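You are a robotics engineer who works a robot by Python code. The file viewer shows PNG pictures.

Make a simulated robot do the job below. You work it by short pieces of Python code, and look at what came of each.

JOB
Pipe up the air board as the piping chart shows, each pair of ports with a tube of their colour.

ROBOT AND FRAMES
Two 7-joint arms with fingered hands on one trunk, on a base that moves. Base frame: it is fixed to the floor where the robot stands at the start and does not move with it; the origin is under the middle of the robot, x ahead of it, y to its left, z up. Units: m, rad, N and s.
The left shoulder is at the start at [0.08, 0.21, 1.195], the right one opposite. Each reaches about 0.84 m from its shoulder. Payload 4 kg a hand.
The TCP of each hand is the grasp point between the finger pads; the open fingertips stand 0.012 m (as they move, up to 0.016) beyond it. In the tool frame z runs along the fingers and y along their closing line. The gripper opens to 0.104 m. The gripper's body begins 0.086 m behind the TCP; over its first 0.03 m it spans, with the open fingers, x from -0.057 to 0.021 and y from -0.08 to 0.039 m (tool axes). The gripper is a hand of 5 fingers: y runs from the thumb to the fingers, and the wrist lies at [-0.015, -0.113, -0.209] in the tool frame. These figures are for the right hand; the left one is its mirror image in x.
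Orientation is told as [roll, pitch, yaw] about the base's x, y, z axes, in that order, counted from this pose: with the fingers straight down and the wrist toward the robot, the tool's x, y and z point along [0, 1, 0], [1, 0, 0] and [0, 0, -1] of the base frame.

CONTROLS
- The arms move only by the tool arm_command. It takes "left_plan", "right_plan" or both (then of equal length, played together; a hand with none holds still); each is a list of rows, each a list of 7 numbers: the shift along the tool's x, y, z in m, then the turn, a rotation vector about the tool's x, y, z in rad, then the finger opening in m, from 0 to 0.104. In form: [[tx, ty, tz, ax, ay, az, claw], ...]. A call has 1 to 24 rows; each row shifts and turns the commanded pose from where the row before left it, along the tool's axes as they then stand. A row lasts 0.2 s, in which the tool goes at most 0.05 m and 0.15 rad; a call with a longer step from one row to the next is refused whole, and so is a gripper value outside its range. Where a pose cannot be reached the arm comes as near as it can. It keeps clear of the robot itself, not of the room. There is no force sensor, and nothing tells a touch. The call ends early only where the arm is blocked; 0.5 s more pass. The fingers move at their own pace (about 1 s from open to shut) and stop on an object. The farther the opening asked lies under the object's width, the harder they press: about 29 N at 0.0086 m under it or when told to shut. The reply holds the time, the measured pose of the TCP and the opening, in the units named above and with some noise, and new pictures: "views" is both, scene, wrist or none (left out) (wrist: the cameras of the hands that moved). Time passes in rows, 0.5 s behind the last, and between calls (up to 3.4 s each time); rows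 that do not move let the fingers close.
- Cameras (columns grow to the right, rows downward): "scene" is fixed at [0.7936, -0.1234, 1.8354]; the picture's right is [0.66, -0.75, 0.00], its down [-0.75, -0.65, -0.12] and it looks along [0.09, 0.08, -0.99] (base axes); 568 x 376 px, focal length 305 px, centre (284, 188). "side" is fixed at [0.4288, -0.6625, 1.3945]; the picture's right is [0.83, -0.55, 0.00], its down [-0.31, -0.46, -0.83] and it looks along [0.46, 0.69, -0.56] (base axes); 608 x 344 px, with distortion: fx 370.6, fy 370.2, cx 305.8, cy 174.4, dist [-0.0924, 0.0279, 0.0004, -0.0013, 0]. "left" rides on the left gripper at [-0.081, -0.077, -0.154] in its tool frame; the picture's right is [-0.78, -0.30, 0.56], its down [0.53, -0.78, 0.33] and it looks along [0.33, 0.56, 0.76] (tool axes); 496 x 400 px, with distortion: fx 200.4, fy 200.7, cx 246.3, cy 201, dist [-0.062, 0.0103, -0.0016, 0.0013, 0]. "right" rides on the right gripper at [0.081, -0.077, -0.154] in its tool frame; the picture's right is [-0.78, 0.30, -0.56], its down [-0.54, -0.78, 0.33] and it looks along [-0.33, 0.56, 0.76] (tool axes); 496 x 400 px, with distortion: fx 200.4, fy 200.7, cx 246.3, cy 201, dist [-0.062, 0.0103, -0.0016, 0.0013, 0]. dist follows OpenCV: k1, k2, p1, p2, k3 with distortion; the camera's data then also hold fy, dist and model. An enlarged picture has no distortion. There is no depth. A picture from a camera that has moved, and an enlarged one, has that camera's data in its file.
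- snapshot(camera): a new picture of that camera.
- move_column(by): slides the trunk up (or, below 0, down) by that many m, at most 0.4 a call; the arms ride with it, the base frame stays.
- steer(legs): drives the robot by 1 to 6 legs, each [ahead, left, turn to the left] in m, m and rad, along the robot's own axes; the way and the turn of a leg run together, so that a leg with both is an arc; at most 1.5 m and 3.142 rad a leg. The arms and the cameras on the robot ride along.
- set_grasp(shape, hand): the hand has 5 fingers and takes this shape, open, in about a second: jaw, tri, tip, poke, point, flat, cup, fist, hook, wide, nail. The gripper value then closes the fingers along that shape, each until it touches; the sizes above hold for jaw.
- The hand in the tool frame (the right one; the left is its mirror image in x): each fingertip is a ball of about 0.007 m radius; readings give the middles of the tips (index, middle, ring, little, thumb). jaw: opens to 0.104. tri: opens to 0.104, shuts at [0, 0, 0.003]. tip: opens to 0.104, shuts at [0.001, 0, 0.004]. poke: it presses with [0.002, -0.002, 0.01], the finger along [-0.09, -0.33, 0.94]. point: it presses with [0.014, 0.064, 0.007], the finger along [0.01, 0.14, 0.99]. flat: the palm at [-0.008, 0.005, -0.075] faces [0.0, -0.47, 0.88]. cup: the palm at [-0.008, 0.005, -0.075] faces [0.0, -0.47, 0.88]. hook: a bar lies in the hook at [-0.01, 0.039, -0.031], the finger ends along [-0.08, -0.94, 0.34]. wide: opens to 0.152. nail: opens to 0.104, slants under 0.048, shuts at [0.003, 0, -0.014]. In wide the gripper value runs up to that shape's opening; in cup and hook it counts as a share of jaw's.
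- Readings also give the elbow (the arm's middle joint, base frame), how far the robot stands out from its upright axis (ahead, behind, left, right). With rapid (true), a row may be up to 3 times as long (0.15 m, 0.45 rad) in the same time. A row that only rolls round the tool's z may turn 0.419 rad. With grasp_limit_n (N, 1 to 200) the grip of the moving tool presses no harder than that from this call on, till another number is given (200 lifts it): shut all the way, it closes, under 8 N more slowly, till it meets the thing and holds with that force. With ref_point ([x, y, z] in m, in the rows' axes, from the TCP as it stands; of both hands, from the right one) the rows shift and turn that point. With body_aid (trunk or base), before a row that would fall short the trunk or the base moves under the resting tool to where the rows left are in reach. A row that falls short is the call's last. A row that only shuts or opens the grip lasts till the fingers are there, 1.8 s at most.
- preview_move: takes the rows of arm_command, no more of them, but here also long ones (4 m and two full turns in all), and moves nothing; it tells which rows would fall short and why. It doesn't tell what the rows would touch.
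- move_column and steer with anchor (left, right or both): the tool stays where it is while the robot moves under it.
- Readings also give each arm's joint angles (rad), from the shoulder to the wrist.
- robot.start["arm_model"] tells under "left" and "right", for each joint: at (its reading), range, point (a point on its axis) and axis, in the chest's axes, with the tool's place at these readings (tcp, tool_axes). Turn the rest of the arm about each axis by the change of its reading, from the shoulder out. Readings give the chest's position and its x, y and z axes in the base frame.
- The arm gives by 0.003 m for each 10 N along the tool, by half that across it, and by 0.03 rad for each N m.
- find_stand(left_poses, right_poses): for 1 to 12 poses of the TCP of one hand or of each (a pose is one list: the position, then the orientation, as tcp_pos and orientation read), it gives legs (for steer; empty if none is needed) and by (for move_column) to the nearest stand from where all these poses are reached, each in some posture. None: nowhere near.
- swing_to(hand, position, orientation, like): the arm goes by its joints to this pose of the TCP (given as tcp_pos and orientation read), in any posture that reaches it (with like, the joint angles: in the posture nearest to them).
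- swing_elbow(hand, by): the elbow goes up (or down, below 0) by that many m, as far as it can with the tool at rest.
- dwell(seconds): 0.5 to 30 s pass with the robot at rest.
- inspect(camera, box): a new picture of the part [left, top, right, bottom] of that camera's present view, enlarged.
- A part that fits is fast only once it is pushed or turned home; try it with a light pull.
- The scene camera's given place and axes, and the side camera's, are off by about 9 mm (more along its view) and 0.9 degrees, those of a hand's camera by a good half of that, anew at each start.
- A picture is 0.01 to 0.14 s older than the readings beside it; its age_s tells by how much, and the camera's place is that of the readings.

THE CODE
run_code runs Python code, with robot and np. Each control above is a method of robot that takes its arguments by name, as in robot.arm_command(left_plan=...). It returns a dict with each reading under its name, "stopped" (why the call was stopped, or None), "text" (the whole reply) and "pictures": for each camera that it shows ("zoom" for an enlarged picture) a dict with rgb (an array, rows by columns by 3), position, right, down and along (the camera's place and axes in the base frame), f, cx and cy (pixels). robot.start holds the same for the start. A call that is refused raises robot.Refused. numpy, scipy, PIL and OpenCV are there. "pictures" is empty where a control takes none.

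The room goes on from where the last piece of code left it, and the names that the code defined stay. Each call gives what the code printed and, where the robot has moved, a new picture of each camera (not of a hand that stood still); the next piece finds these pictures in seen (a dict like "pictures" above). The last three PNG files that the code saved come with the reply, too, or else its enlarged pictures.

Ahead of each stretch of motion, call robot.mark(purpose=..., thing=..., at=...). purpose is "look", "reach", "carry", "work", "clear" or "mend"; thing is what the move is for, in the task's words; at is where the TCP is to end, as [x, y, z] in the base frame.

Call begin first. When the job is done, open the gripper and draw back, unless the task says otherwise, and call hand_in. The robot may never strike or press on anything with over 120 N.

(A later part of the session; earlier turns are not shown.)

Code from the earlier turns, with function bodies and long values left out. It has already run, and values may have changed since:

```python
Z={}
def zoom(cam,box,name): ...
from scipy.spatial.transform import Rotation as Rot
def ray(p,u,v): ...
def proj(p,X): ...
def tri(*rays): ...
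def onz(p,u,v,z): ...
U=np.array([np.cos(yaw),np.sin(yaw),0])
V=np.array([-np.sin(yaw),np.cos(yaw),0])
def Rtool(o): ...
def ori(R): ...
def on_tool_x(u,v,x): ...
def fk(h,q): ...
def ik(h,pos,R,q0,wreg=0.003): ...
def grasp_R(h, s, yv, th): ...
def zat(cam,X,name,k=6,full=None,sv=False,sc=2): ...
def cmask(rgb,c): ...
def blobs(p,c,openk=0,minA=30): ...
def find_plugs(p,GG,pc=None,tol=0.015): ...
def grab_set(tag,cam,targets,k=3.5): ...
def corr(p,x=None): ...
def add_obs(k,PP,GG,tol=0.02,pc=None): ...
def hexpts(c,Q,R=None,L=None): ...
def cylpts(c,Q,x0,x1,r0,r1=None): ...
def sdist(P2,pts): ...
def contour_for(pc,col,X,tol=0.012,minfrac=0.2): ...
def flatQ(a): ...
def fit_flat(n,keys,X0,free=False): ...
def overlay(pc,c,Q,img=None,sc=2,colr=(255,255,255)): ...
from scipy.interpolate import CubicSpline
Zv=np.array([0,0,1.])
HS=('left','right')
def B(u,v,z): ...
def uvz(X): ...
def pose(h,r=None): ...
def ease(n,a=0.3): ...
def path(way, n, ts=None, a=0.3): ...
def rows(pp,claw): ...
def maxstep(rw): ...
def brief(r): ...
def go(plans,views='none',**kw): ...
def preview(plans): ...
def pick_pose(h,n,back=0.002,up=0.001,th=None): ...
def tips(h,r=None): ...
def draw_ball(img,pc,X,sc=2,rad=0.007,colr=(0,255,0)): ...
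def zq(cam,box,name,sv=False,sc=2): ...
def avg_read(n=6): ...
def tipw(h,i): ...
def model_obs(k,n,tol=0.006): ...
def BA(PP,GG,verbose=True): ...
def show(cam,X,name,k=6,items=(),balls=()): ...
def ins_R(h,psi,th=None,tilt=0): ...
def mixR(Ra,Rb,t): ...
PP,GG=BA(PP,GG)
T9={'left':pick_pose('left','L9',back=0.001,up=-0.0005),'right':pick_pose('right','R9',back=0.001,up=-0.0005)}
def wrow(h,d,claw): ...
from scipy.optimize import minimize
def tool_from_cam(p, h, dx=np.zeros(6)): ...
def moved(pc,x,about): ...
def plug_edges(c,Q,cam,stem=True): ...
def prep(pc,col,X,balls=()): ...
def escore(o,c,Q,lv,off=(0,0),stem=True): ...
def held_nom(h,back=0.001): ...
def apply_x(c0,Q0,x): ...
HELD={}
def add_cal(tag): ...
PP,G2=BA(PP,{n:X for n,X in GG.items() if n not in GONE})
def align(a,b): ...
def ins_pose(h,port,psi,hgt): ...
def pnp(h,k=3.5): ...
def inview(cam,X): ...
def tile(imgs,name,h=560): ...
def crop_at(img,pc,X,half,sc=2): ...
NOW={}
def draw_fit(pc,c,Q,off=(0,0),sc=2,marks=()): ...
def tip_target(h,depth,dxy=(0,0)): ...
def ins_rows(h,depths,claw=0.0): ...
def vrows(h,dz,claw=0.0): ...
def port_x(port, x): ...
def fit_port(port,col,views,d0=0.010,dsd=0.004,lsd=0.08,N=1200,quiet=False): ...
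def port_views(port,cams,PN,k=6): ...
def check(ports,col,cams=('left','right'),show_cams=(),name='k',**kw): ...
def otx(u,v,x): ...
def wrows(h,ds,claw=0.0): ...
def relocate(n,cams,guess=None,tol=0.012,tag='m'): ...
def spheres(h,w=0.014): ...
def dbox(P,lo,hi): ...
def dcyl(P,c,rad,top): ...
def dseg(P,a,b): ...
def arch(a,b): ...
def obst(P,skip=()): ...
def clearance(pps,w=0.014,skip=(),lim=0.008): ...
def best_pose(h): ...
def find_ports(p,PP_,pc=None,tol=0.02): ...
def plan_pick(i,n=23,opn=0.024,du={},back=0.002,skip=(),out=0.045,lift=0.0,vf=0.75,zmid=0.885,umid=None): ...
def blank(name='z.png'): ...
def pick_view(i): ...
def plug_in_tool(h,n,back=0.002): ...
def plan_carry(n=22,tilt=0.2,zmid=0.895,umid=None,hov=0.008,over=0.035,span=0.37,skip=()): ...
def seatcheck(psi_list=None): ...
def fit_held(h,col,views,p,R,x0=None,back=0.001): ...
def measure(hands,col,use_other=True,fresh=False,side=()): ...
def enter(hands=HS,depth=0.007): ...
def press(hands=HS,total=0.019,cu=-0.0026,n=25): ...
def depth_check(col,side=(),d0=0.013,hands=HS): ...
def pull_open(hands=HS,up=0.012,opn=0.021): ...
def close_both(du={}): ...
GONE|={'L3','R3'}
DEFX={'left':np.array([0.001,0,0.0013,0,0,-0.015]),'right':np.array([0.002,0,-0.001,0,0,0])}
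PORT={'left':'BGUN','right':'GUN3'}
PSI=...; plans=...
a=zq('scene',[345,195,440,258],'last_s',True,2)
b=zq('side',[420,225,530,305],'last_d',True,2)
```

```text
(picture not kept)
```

```python
a,b=corr(a),corr(b)
for s_,d_ in[((316,495),(232,347)),((492,366),(433,283)),((962,85),(890,57)),((805,213),(745,110)),((135,697),(88,520))]:
    print(uvz(tri(ray(a,s_[0]/2,s_[1]/2),ray(b,d_[0]/2,d_[1]/2))[0]))
_ob=obst
def obst(P,skip=()):
    o=_ob(P,skip);o['lasts']=np.minimum(dbox(P,(0.88,-0.6,0.7),(1.13,-0.175,0.803)),dbox(P,(1.13,-0.6,0.7),(1.24,-0.18,0.835)));return o
def plan_carry(n=24,tilt=0.2,zmid=0.895,umid=None,hov=0.008,over=0.035,span=0.37,skip=(),front={},fm=0.55):
    pps={};plans={};E={}
    for h in HS:
        c,Q=apply_x(*held_nom(h),DEFX[h]);HELD[h]=(c,Q,DEFX[h]);E[h]=ins_pose(h,PORT[h],PSI[h],hov)
    v0={h:uvz(T9[h][0])[1] for h in HS};v1={h:uvz(E[h][0])[1] for h in HS}
    s0=v0['left']-v0['right'];s1=v1['left']-v1['right'];sp=min(span,0.5*(s0+s1)+0.03);vc=0.25*(sum(v0.values())+sum(v1.values()))
    for h in HS:
        sg=1 if h=='left' else -1;p0,R0=T9[h];p,R=E[h];Rt=Rot.from_rotvec(V*tilt).as_matrix()
        um=umid or 0.55*uvz(p0)[0]+0.45*uvz(p)[0];ov=over[h] if isinstance(over,dict) else over
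        pps[h]=path([(p0,R0),(p0+0.035*Zv-sg*0.005*V,mixR(R0,R,0.06)),(B(um,vc+sg*sp/2,zmid),Rt@mixR(R0,R,fm)),(p+ov*Zv-front.get(h,0)*U,R),(p,R)],n,ts=[0,0.13,0.5,0.87,1],a=0.15)
        plans[h]=rows(pps[h],0.0);print(h,maxstep(plans[h]))
    clearance(pps,0.014,skip=skip)
    return plans
PSI={'left':np.radians(55),'right':np.radians(20)}
plans=plan_carry(umid=0.90,tilt=0.12,over={'left':0.02,'right':0.03},front={'left':0.03,'right':0.02},fm=0.53);seatcheck();preview(plans);blank()
```

```text
[ 1.0093 -0.1786  0.7937]
[ 1.0716 -0.1817  0.7946]
[ 1.2091 -0.1927  0.8353]
[ 1.1536 -0.1934  0.8368]
[ 0.9427 -0.1978  0.7792]
left (np.float64(0.029533684536593517), np.float64(0.14782795504216498))
right (np.float64(0.025680229332088772), np.float64(0.12968781735242166))
 clear left {'table': (0.0046, 'idip', 0)}
 clear right {'R5': (0.0003, 'idip', 0), 'table': (0.0046, 'idip', 0)}
 hand-hand 0.033 6
 clear left {'archAGUN': (0.0089, 'ipp', 0), 'blkA': (0.0113, 'lpip', 2), 'blkB': (0.0028, 'tt', 2), 'knob0.16': (0.0118, 'it', 2), 'AGUN': (0.0118, 'mpip', 2)}
 clear right {'blkGUN': (0.0041, 'tt', 2)}
 hand-hand 0.176 0
every row is in reach
left fingertips at the last pose, as now bent (base frame): [[1.107, -0.036, 0.836], [1.065, -0.019, 0.87], [1.051, -0.009, 0.866], [1.041, 0.0, 0.864], [1.087, -0.055, 0.836]]
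right fingertips at the last pose, as now bent (base frame): [[1.063, -0.308, 0.837], [1.027, -0.332, 0.87], [1.016, -0.346, 0.866], [1.008, -0.356, 0.864], [1.038, -0.293, 0.838]]
at 65 s; pictures: scene, side, z.png
```

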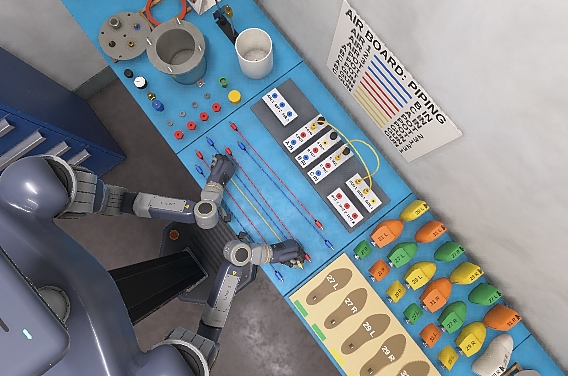

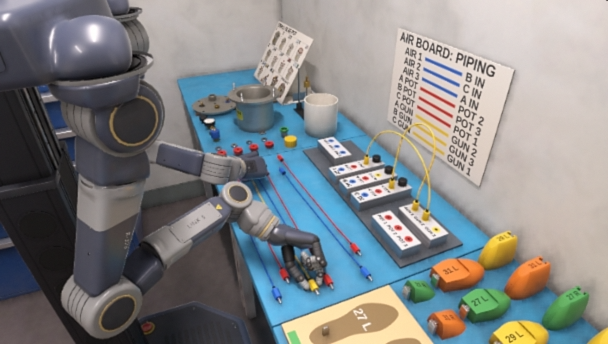

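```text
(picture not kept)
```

```python
robot.mark(purpose='carry',thing='yellow tube, B GUN to GUN 3',at=ins_pose('right',PORT['right'],PSI['right'],-0.014)[0].tolist())
r=go(plans)
measure(HS,'y',fresh=True)
```

```text
t 70.3 stopped None chest [0.4338, 0.0666, 1.1937]
  left uvz [1.0834 0.1663 0.8385] ori [-0.701, -0.01, 0.766] w 0.0107 tips [-0.0002, 0.0125, 0.0031] [-0.0003, -0.0127, 0.0025] elb [0.62 0.27 0.94]
  right uvz [ 1.0878 -0.0959  0.8412] ori [0.704, 0.002, -0.537] w 0.014 tips [0.001, 0.0135, 0.0036] [0.0005, -0.0127, 0.0029] elb [ 0.67 -0.05  0.95]
["left joints allow a turn about the tool's z of: [1.222, -1.92]", "right joints allow a turn about the tool's z of: [1.571, -1.047]"]
left pnp 5 ports; shift [0.  0.  0.2] rot [ 0.1 -0.  -3.1] rms mm 0.07
right pnp 7 ports; shift [-1.1 -0.4  0.4] rot [ 0.4  0.1 -0.1] rms mm 0.05
left shift mm [1.4 0.1 1.6] roll,pitch,yaw deg [-5.6  2.  -0.2] offs [] score [54.6, 54.6, 54.6]
  == left BGUN tip-port mm (u,v,z) [-0.2  0.6  8.2] lean deg [-1.3  1.4]
right shift mm [ 1.2  0.2 -1.3] roll,pitch,yaw deg [ 8.5 -4.4  0.2] offs [] score [56.8, 56.8, 56.8]
  == right GUN3 tip-port mm (u,v,z) [-0.4 -1.5  9.7] lean deg [-1.4 -3.8]
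at 70 s; pictures: scene, right, left, side, m_left.png, m_right.png, z.png
```

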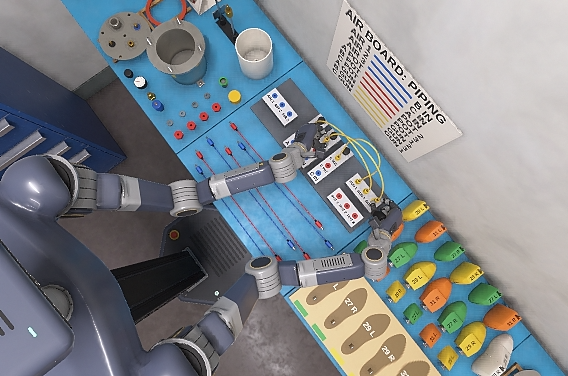

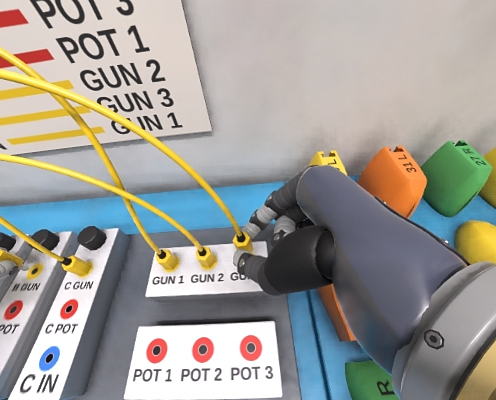

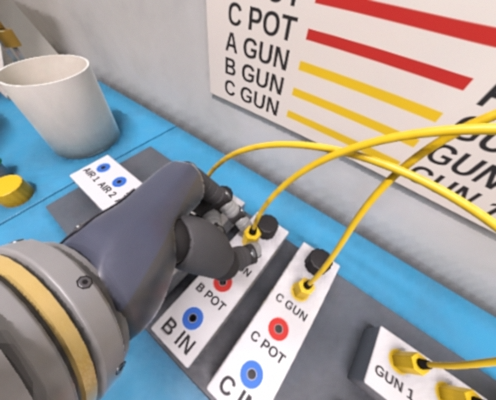

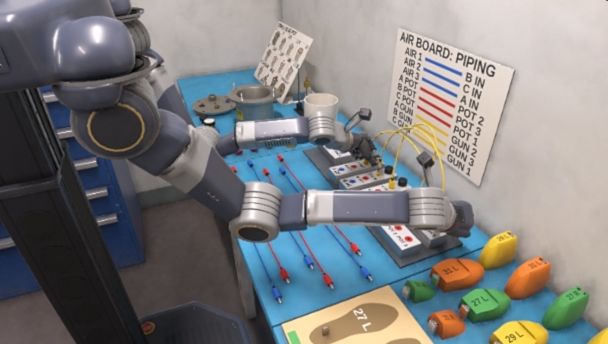

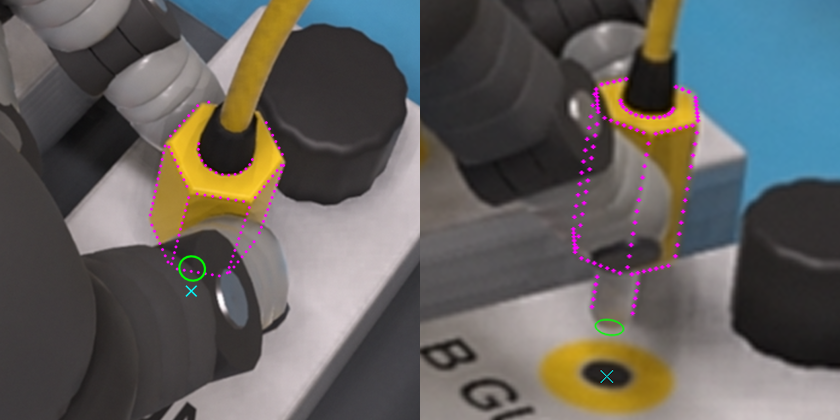

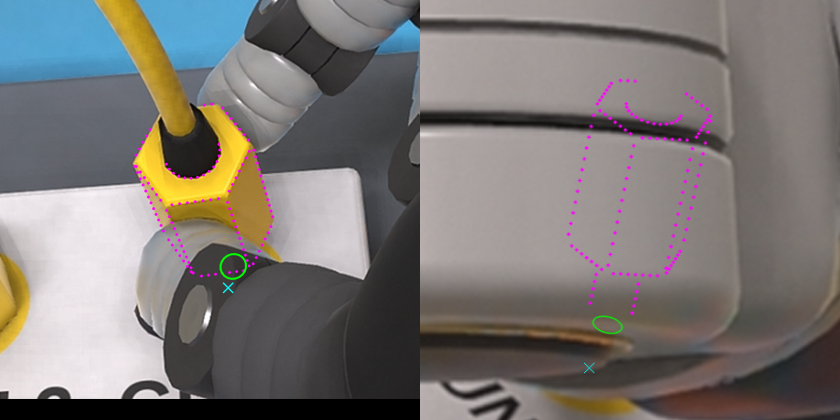

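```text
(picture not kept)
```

```python
def entered(hands=HS):
    ok=True
    for h in hands:
        d=uvz(NOW[h]['tip']-PP[PORT[h]]);ok&=bool(d[2]<-0.0032 and np.hypot(*d[:2])<0.002 and np.hypot(*uvz(NOW[h]['s'])[:2])<0.1)
    print('entered',ok);return ok
robot.mark(purpose='work',thing='yellow tube, B GUN and GUN 3',at=tip_target('right',0.014)[0].tolist())
r=enter()
measure(HS,'y')
if entered():
    r=press();depth_check('y',side=('left',))
```

```text
t 71.8 stopped None chest [0.4322, 0.0685, 1.1949]
  left uvz [1.0822 0.1665 0.8254] ori [-0.739, -0.011, 0.766] w 0.0115 tips [-0.0013, 0.0131, 0.0037] [-0.0003, -0.0127, 0.0025] elb [0.61 0.27 0.94]
  right uvz [ 1.0883 -0.0971  0.824 ] ori [0.766, -0.001, -0.536] w 0.013 tips [0.001, 0.0135, 0.0036] [0.0005, -0.0127, 0.0029] elb [ 0.67 -0.05  0.95]
["left joints allow a turn about the tool's z of: [1.047, -1.92]", "right joints allow a turn about the tool's z of: [1.571, -0.873]"]
left pnp 5 ports; shift [-1.7 -0.8  1.3] rot [ 0.5 -0.  -0.2] rms mm 0.05
right pnp 6 ports; shift [ 0.7  0.3 -0. ] rot [-0.1 -0.   0.1] rms mm 0.04
left shift mm [0.4 0.1 2.5] roll,pitch,yaw deg [-9.4  1.8  1.8] offs [-0.2  0.1] score [114.8, 114.8, 114.8]
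  == left BGUN tip-port mm (u,v,z) [ 0.4  1.  -5. ] lean deg [1.8 1.6]
right shift mm [ 0.5  0.3 -2.9] roll,pitch,yaw deg [ 8.5 -5.2  0.5] offs [] score [54.5, 54.4, 54.4]
  == right GUN3 tip-port mm (u,v,z) [ 1.   0.1 -5.9] lean deg [ 0.1 -1.3]
entered True
t 74.0 stopped None chest [0.4295, 0.0686, 1.1938]
  left uvz [1.0805 0.1663 0.8099] ori [-0.745, -0.012, 0.764] w 0.0 tips [-0.0024, 0.005, 0.0033] [-0.0012, -0.0025, 0.002] elb [0.61 0.28 0.93]
  right uvz [ 1.0844 -0.0971  0.8103] ori [0.783, -0.005, -0.54] w 0.0001 tips [0.0027, 0.0037, 0.0037] [0.003, -0.0037, 0.0032] elb [ 0.67 -0.05  0.95]
["left joints allow a turn about the tool's z of: [3.316, -1.92]", "right joints allow a turn about the tool's z of: [1.571, -0.873]"]
left pnp 6 ports; shift [-2.   1.3  0.9] rot [ 1.2 -0.2  0.1] rms mm 0.06
right pnp 5 ports; shift [-0.3 -0.4  0.1] rot [ 0.4 -0.2  0.6] rms mm 0.05
  ## BGUN off mm [ 0.1 -0.3] depth 16.6 lean [ 1.1 -7.6] roll -28 offs [ 0.2  0.2  0.   0.  -0.1 -0.1] score [35, 32] alt depth 15.1
  ## GUN3 off mm [-0.1  0.7] depth 10.8 lean [-4.1  5.9] roll -9 offs [-0.5  0.1] score [12, 8] alt depth 9.9
at 74 s; pictures: scene, right, left, side, d_left.png, d_right.png, z.png
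```

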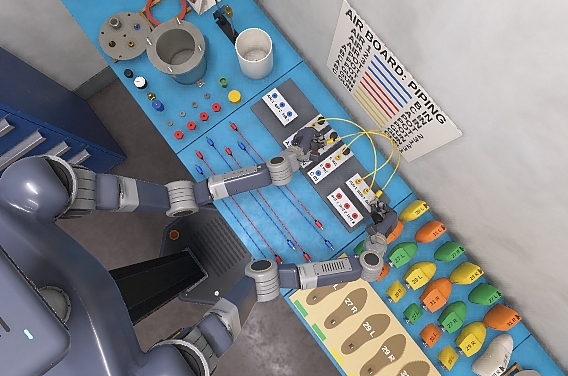

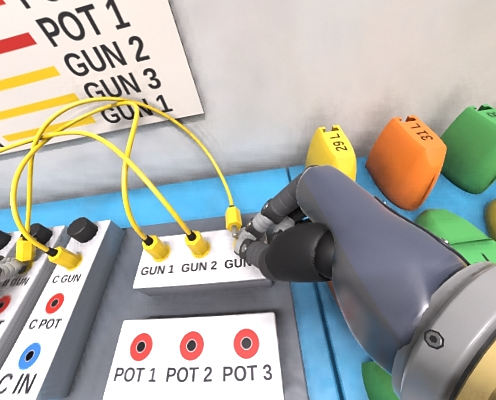

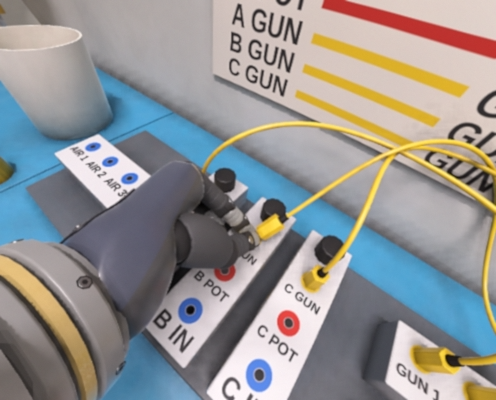

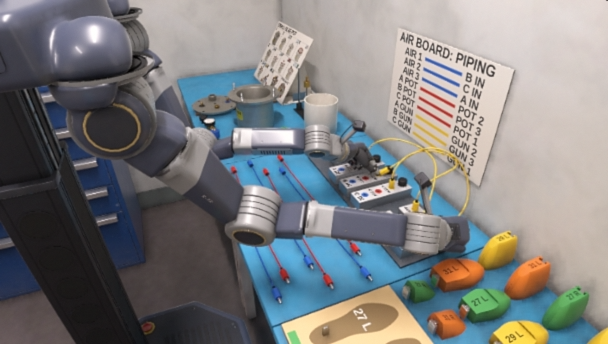

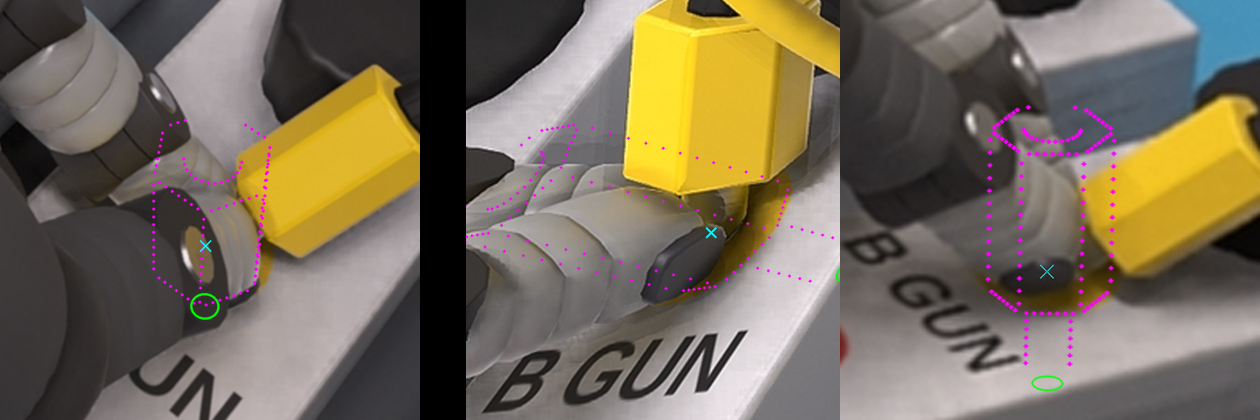

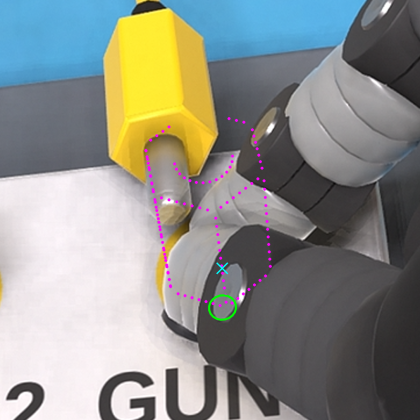

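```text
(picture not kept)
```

```python
show('scene',B(1.13,0.04,0.83),'a',3.2)
show('side',B(1.13,0.04,0.87),'b',3)
im1=np.asarray(zat('right',B(1.11,-0.09,0.81),'t1',k=3.2)['rgb']);im2=np.asarray(zat('left',B(1.10,0.15,0.81),'t2',k=3.2)['rgb'])
tile([im2.astype('uint8'),im1.astype('uint8')],'c.png',600)
```

```text
at 74 s; pictures: a.png, b.png, c.png
```

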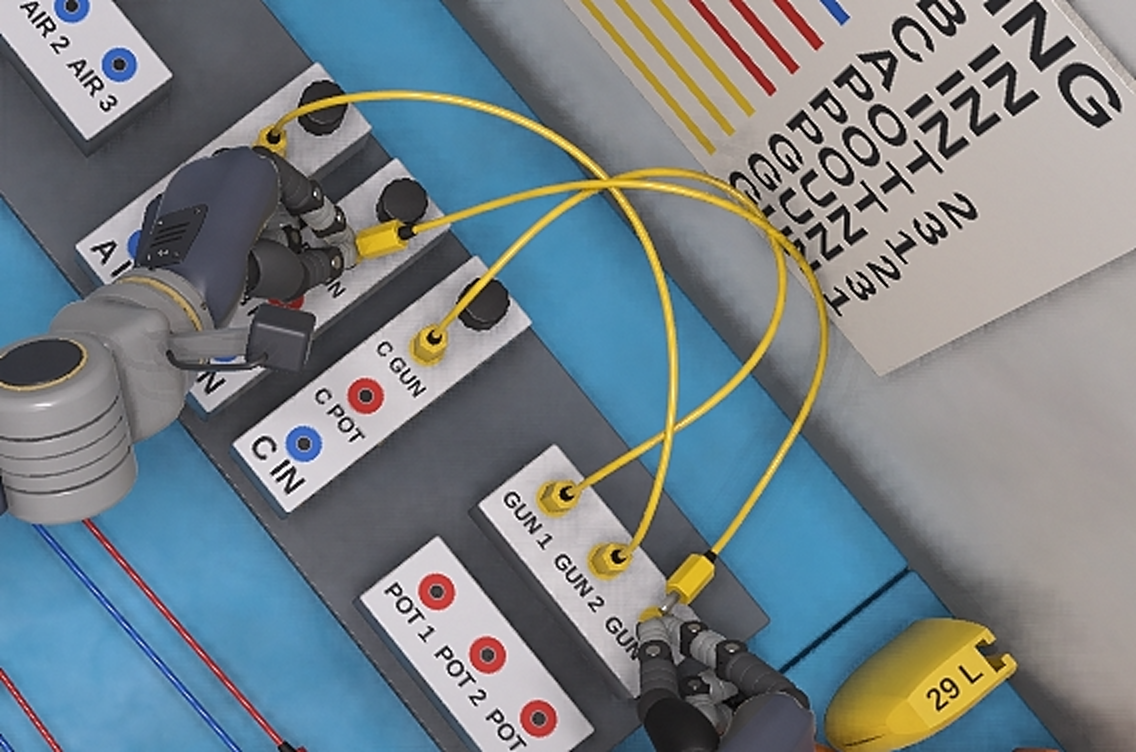

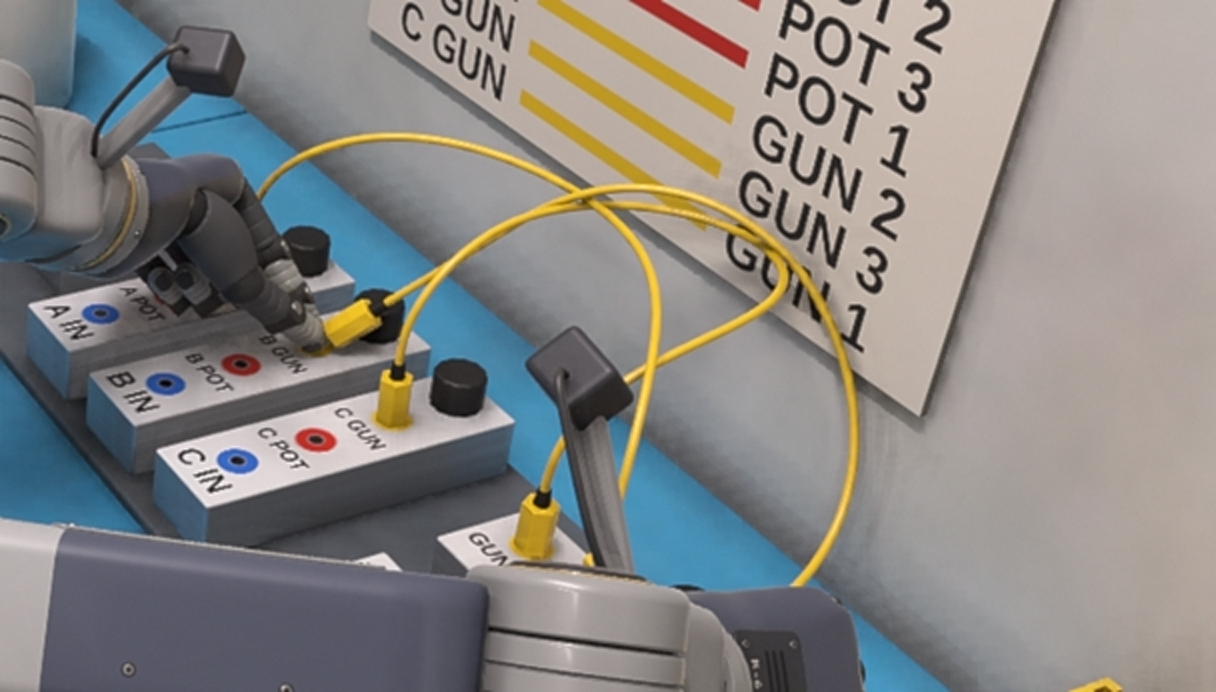

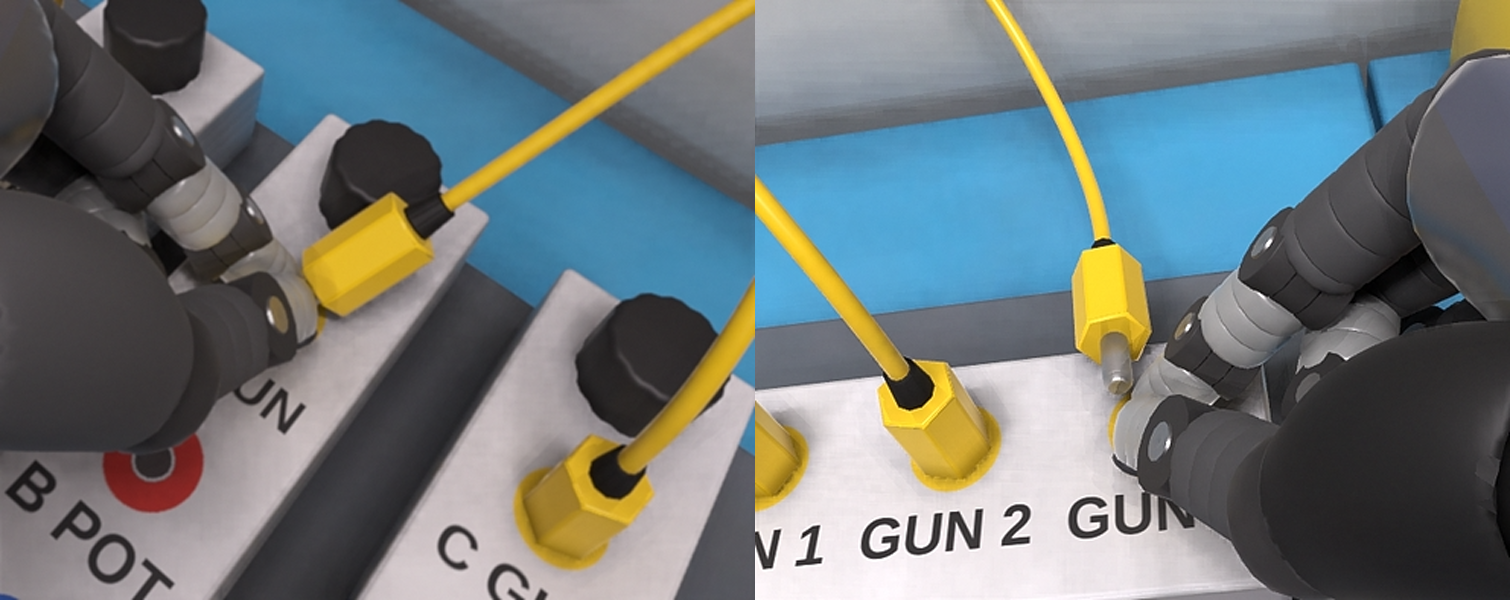

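```python
def QfromS(s,roll=0):
    s=s/np.linalg.norm(s);y=np.cross(Zv,s);y/=np.linalg.norm(y);return np.stack([s,y,np.cross(s,y)],1)@Rot.from_rotvec([roll,0,0]).as_matrix()
def fit_free(c0,s0,col,views,N=900,psd=0.0015,asd=0.1):
    O=[prep(v,col,c0) for v in views];n=len(O);Q0=QfromS(s0)
    sd=np.r_[[0.005]*3,10,0.3,0.3,[0.0005]*(2*n)];sc=np.r_[[0.001]*3,0.15,0.05,0.05,[0.001]*(2*n)]
    def cost(y,lv):
        x=y*sc;c,Q=apply_x(c0,Q0,x)
        return -sum(escore(o,c,Q,lv,x[6+2*i:8+2*i]) for i,o in enumerate(O))+0.7*np.sum((x/sd)**2)
    rg=np.random.default_rng(1);C=[]
    for i in range(N):
        y=rg.normal(size=len(sc))*np.r_[[psd]*3,0,asd,asd,[0]*(2*n)]/sc;y[3]=rg.uniform(-3.5,3.5);C.append((cost(y,0),y))
    C.sort(key=lambda t:t[0])
    def nm(y,lv,st,it): return minimize(cost,y,args=(lv,),method='Nelder-Mead',options=dict(initial_simplex=np.vstack([y,y+st*np.eye(len(y))]),maxfev=it,xatol=0.02,fatol=0.02,adaptive=True))
    S=sorted([nm(y,0,0.7,350) for _,y in C[:5]],key=lambda s:s.fun)
    S=sorted([nm(nm(s.x,1,0.4,400).x,1,0.25,400) for s in S[:2]],key=lambda s:s.fun)
    x=S[0].x*sc;c,Q=apply_x(c0,Q0,x)
    print('centre',uvz(c),'stem dir',uvz(Q[:,0]),'tip',uvz(c+0.026*Q[:,0]),'roll',round(np.degrees(x[3])),'score',[round(float(-s.fun)) for s in S],'offs',(x[6:]*1e3).round(1))
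    return c,Q
def free_views(X,cams,PN,k=6):
    out=[]
    for cam in cams:
        f=inview(cam,X)
        if f is None: continue
        v=corr(zat(cam,X,'pv',k=k,full=f));out.append(moved(v,*PN[cam][:2]) if cam in PN else v)
    return out
sa,sb=corr(Z['v_a']),corr(Z['v_b']);t1=corr(Z['t1']);kk=394/600
bL=tri(ray(sa,402/2,233/2),ray(sb,375/2,310/2))[0];fL=tri(ray(sa,360/2,247/2),ray(sb,332/2,333/2))[0]
bR=tri(ray(sa,712/2,551/2),ray(t1,(1102-755)*kk,241*kk))[0];fR=tri(ray(sa,660/2,612/2),ray(t1,(1120-755)*kk,383*kk))[0]
PN={h:pnp(h) for h in HS};LO={}
for h,c0,s0,cams in[('left',(bL+fL)/2,fL-bL,('left','side','scene')),('right',bR+(fR-bR)*20/46,fR-bR,('right','scene'))]:
    vs=free_views(c0,cams,PN);c,Q=fit_free(c0,s0,'y',vs);LO[h]=(c,Q)
    tile([crop_at(draw_fit(v,c,Q,sc=3),v,c,0.035,3) for v in vs],f'd_{h}.png',450)
blank()
```

```text
left pnp 6 ports; shift [-2.   1.3  0.9] rot [ 1.2 -0.2  0.1] rms mm 0.06
right pnp 5 ports; shift [-0.3 -0.4  0.1] rot [ 0.4 -0.2  0.6] rms mm 0.05
centre [1.1007 0.1554 0.8149] stem dir [-0.6446  0.3938 -0.6553] tip [1.084  0.1656 0.7978] roll -21 score [207, 207] offs [ 0.1  0.2 -0.1 -0.3 -0.   0.2]
centre [ 1.1155 -0.0835  0.8053] stem dir [-0.9577 -0.1275  0.2579] tip [ 1.0906 -0.0868  0.812 ] roll -2 score [141, 140] offs [-0.1 -0.  -0.   0. ]
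at 74 s; pictures: d_left.png, d_right.png, z.png
```

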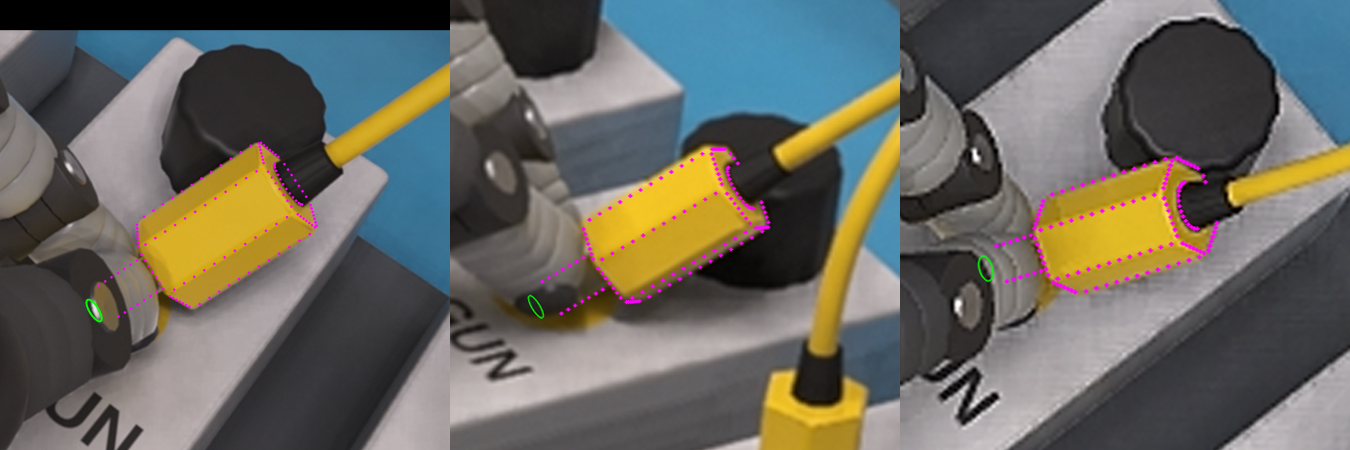

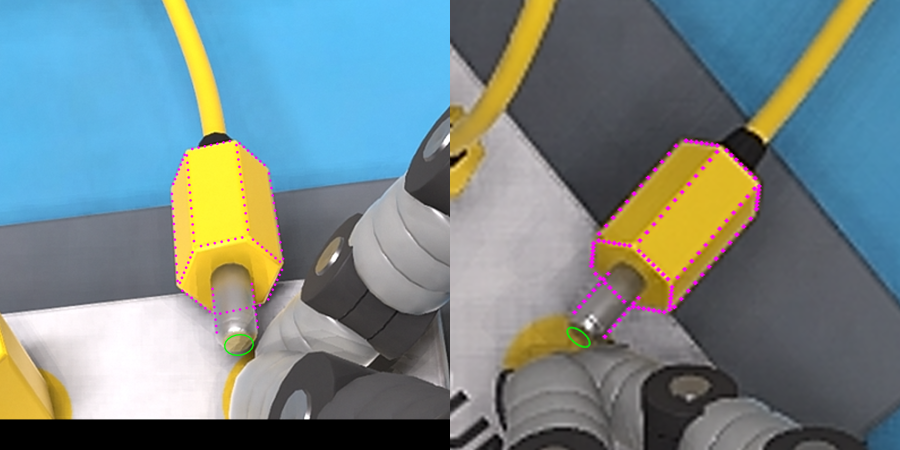

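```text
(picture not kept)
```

```python
robot.mark(purpose='mend',thing='yellow tube, B GUN to GUN 3',at=(pose('right')[0]+0.04*Zv).tolist())
plans={}
for h in HS:
    p0,R0=pose(h);pp=path([(p0,R0),(p0+0.008*Zv-0.003*R0[:,2],R0),(p0+0.02*Zv-0.04*R0[:,2],R0)],6)
    plans[h]=rows(pp,[0,0,0,0.01,0.026,0.026])
r=go(plans,grasp_limit_n=8)
show('scene',B(1.13,0.04,0.83),'a',3.2)
show('side',B(1.13,0.04,0.87),'b',3)
im1=np.asarray(zat('right',B(1.11,-0.09,0.81),'t1',k=3.2)['rgb']);im2=np.asarray(zat('left',B(1.10,0.15,0.81),'t2',k=3.2)['rgb'])
tile([im2.astype('uint8'),im1.astype('uint8')],'c.png',600)
```

```text
t 75.8 stopped None chest [0.4313, 0.0672, 1.1937]
  left uvz [1.0583 0.1827 0.8554] ori [-0.734, -0.008, 0.763] w 0.025 tips [0.0001, 0.0198, 0.0038] [-0.0005, -0.021, 0.0031] elb [0.59 0.28 0.92]
  right uvz [ 1.0757 -0.1222  0.8534] ori [0.776, 0.002, -0.539] w 0.0251 tips [0.0002, 0.0201, 0.0036] [-0.0002, -0.0204, 0.0026] elb [ 0.67 -0.06  0.96]
["left joints allow a turn about the tool's z of: [1.222, -2.269]", "right joints allow a turn about the tool's z of: [1.745, -1.047]"]
at 76 s; pictures: scene, right, left, side, a.png, b.png, c.png
```

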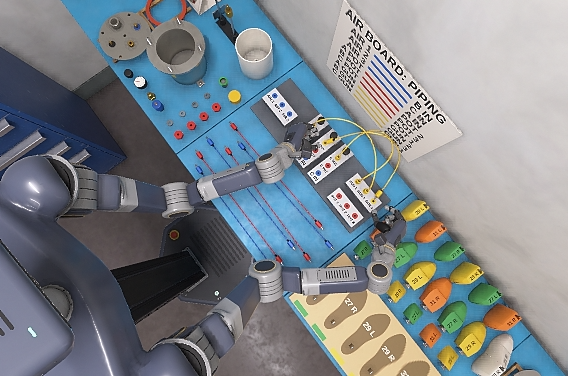

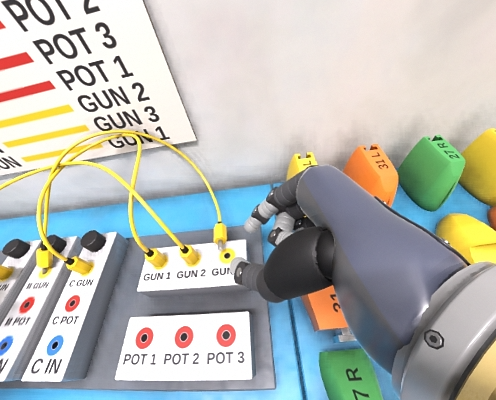

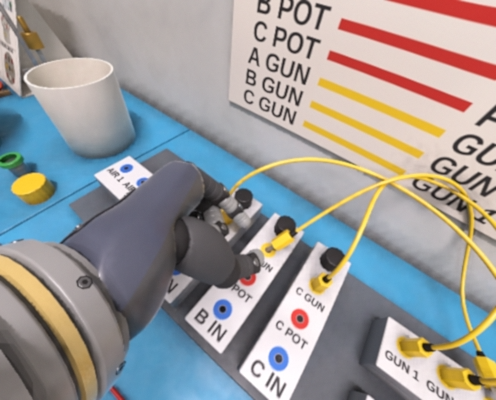

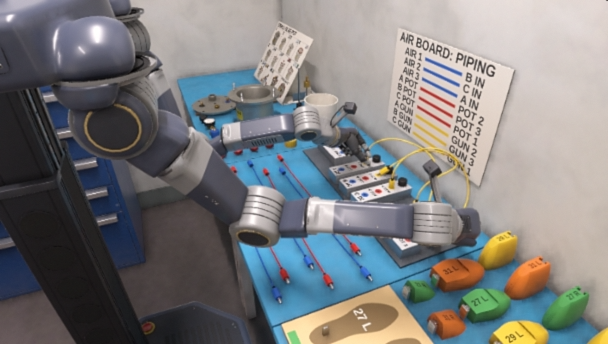

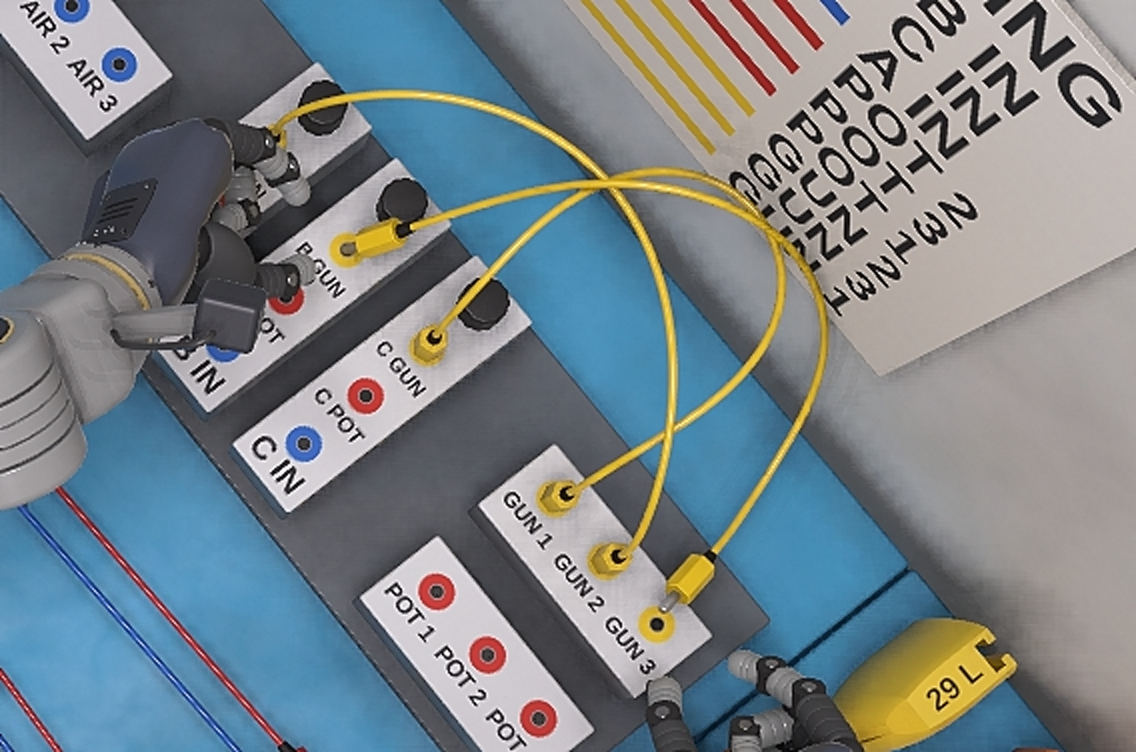

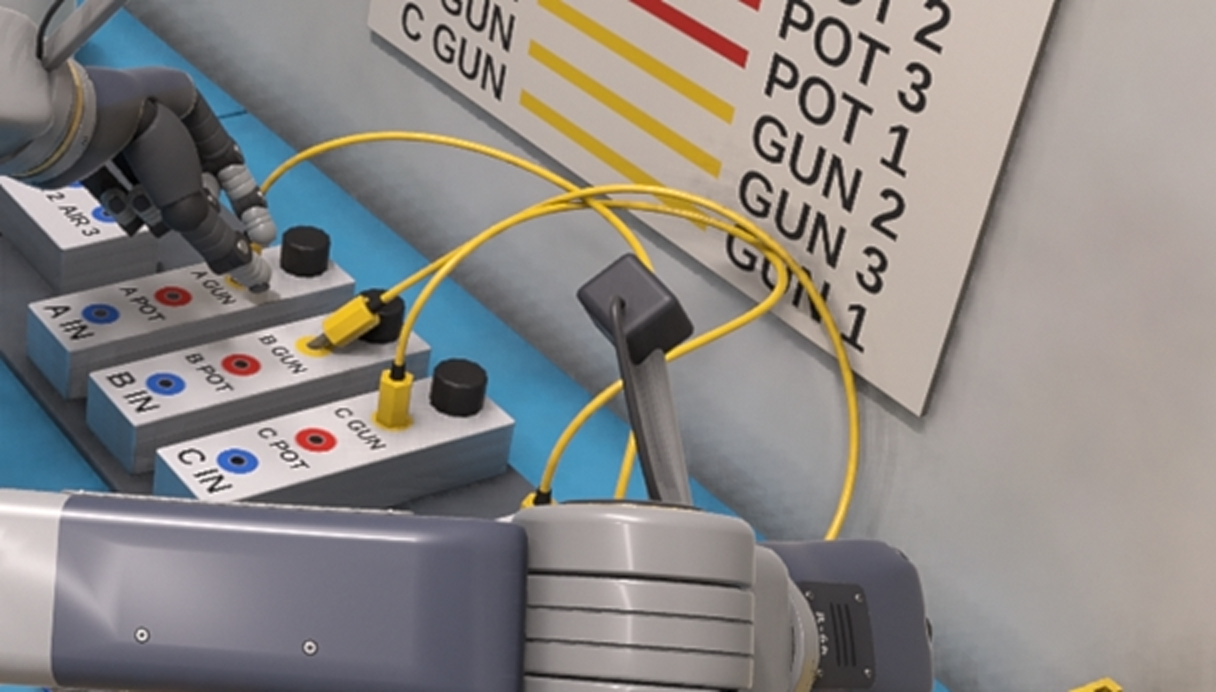

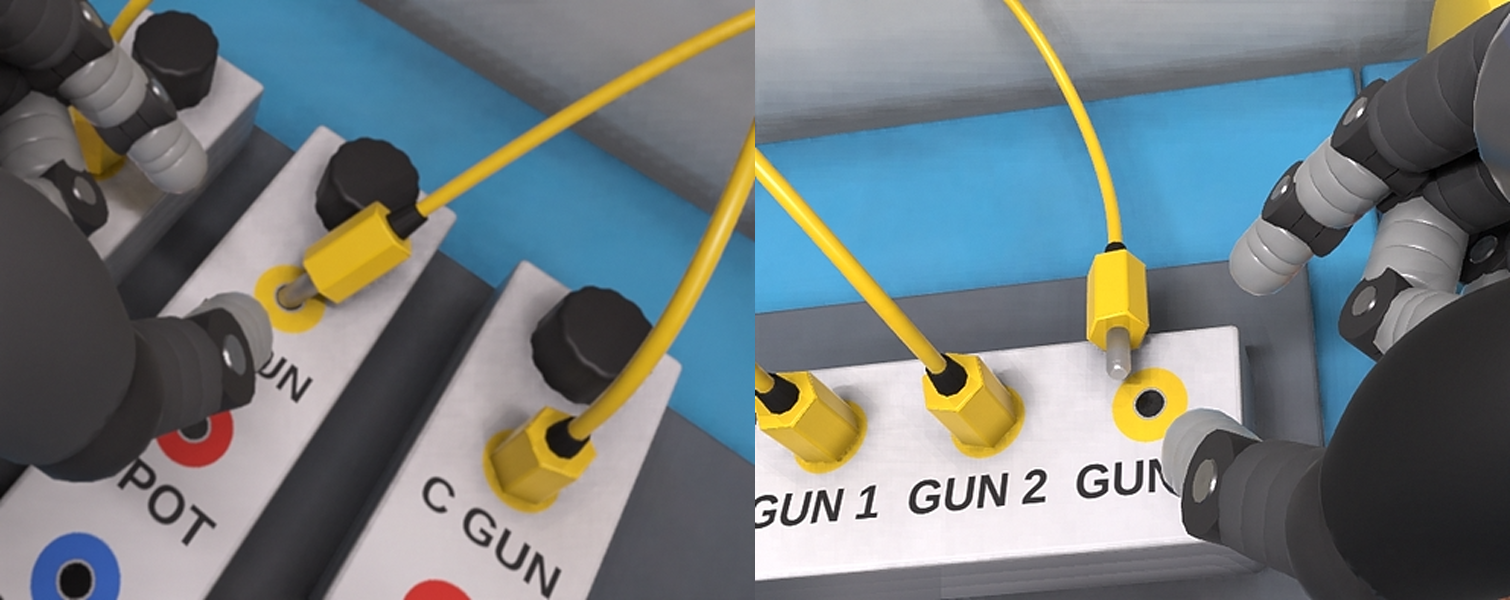

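```python
sa,sb=corr(Z['v_a']),corr(Z['v_b'])
def dens(P,n=120):
    P=np.array(P,float)/2;d=np.r_[0,np.cumsum(np.linalg.norm(np.diff(P,axis=0),axis=1))];return CubicSpline(d,P)(np.linspace(0,d[-1],n))
def curve3(A,Bb):
    A,Bb=dens(A,60),dens(Bb,160);ra=[ray(sa,*x) for x in A];rb=[ray(sb,*x) for x in Bb]
    da=np.array([x[1] for x in ra]);db=np.array([x[1] for x in rb]);N=np.cross(da[:,None],db[None]);E=np.abs(N@(ra[0][0]-rb[0][0]))/np.linalg.norm(N,axis=2)
    D=np.full(E.shape,9.);D[0]=E[0]+np.arange(160)*0.001;bp=np.zeros(E.shape,int)
    for i in range(1,60):
        for j in range(160):
            k=np.arange(max(0,j-7),j+1);c=D[i-1,k]+0.00008*(j-k-2.4)**2;D[i,j]=E[i,j]+c.min();bp[i,j]=k[c.argmin()]
    j=D[-1].argmin();out=[]
    for i in range(59,-1,-1): out.append(uvz(tri(ra[i],rb[j])[0]));j=bp[i,j]
    return np.array(out[::-1])
CV={'A':curve3([(277,132),(300,112),(340,100),(400,95),(460,103),(520,124),(570,155),(612,190),(645,235),(666,290),(674,350),(672,410),(664,465),(648,515)],[(262,193),(285,165),(330,143),(390,135),(450,143),(520,165),(585,197),(630,235),(652,285),(657,330),(650,380),(635,440),(624,495)]),
'C':curve3([(435,337),(470,295),(510,255),(555,215),(600,188),(650,173),(700,178),(745,200),(775,235),(785,280),(775,330),(745,372),(700,410),(650,444),(600,476),(570,492)],[(399,368),(405,330),(425,290),(460,255),(510,225),(560,203),(610,190),(660,188),(710,200),(755,225),(782,260),(780,295),(745,320),(690,348),(640,375),(590,410),(555,450),(543,490)]),
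'B':curve3([(412,230),(460,215),(520,195),(580,185),(640,185),(700,196),(750,216),(790,245),(815,285),(825,335),(815,390),(790,440),(755,492)],[(388,302),(440,268),(490,235),(545,212),(600,205),(660,210),(720,222),(770,245),(810,285),(838,340),(853,410),(850,480),(830,540),(803,585)])}
for k,c in CV.items(): print(k,np.round(c[::6],3).tolist())
KN=tri(ray(sa,403/2,203/2),ray(sb,381/2,303/2))[0];print('knob B top',uvz(KN),'r',24/2/sa['f']*1.06);print('knob C',uvz(tri(ray(sa,485/2,302/2),ray(sb,459/2,374/2))[0]))
PN={h:pnp(h) for h in HS}
for h,cams in[('left',('left','side','scene')),('right',('right','scene'))]:
    c,Q=LO[h];vs=free_views(c,cams,PN);LO[h]=fit_free(c,Q[:,0],'y',vs,N=400,psd=0.0007,asd=0.04)
    tile([crop_at(draw_fit(v,*LO[h],sc=3),v,c,0.035,3) for v in vs],f'd_{h}.png',400)
blank()
```

```text
A [[1.084, 0.226, 0.856], [1.109, 0.215, 0.882], [1.134, 0.193, 0.894], [1.156, 0.165, 0.897], [1.171, 0.133, 0.899], [1.179, 0.099, 0.898], [1.178, 0.064, 0.896], [1.166, 0.032, 0.888], [1.141, 0.003, 0.898], [1.119, -0.022, 0.887]]
C [[1.085, 0.096, 0.83], [1.11, 0.101, 0.879], [1.147, 0.103, 0.891], [1.182, 0.098, 0.901], [1.212, 0.076, 0.906], [1.227, 0.041, 0.903], [1.211, 0.007, 0.903], [1.179, -0.012, 0.899], [1.142, -0.014, 0.891], [1.108, -0.012, 0.877]]
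B [[1.113, 0.147, 0.829], [1.136, 0.133, 0.855], [1.16, 0.118, 0.88], [1.183, 0.099, 0.893], [1.205, 0.076, 0.898], [1.222, 0.048, 0.9], [1.233, 0.016, 0.89], [1.236, -0.017, 0.863], [1.225, -0.043, 0.831], [1.203, -0.061, 0.803]]
knob B top [1.1214 0.1634 0.8173] r 0.012986217457886678
knob C [1.121  0.0959 0.8172]
left pnp 4 ports; shift [-1.5  0.3  0.1] rot [ 0.6 -0.   0.3] rms mm 0.05
right pnp 8 ports; shift [-0.2 -0.5 -0.4] rot [ 0.  -0.   0.8] rms mm 0.05
centre [1.1002 0.1565 0.8155] stem dir [-0.623   0.3564 -0.6964] tip [1.084  0.1657 0.7974] roll -7 score [218, 218] offs [ 0.1  0.   0.4 -0.2  0.2  0.1]
centre [ 1.1157 -0.0834  0.805 ] stem dir [-0.9562 -0.1261  0.2641] tip [ 1.0908 -0.0867  0.8119] roll -2 score [140, 140] offs [-0.  -0.   0.1  0.2]
at 76 s; pictures: d_left.png, d_right.png, z.png
```

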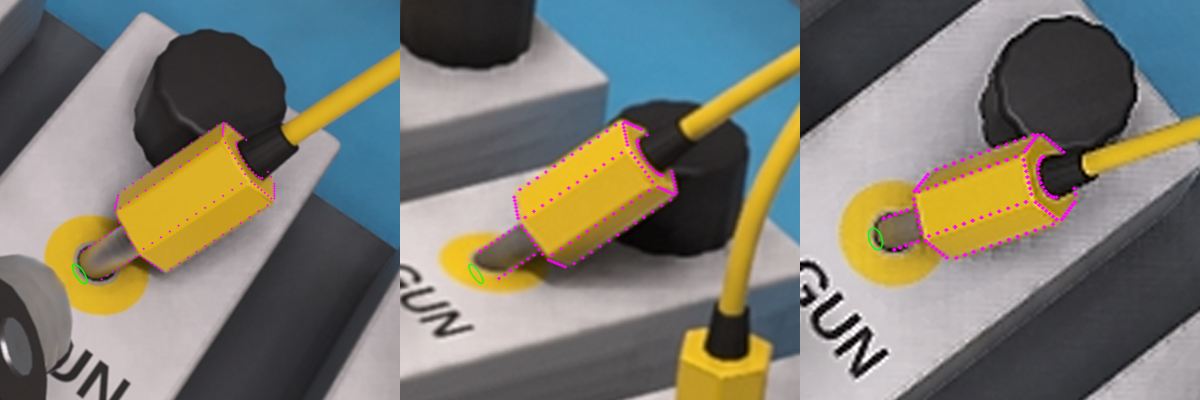

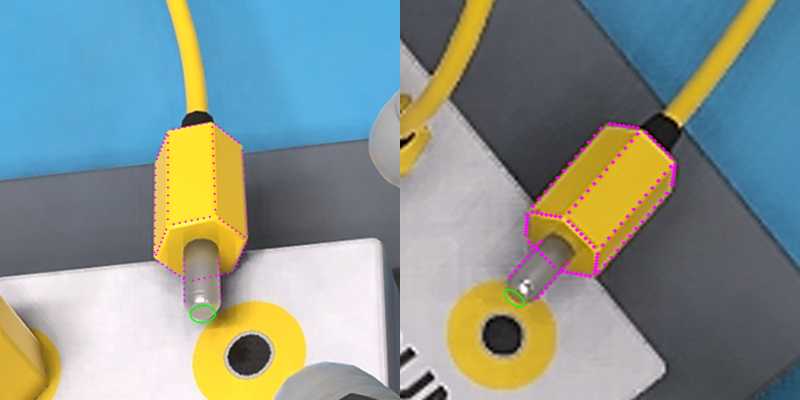

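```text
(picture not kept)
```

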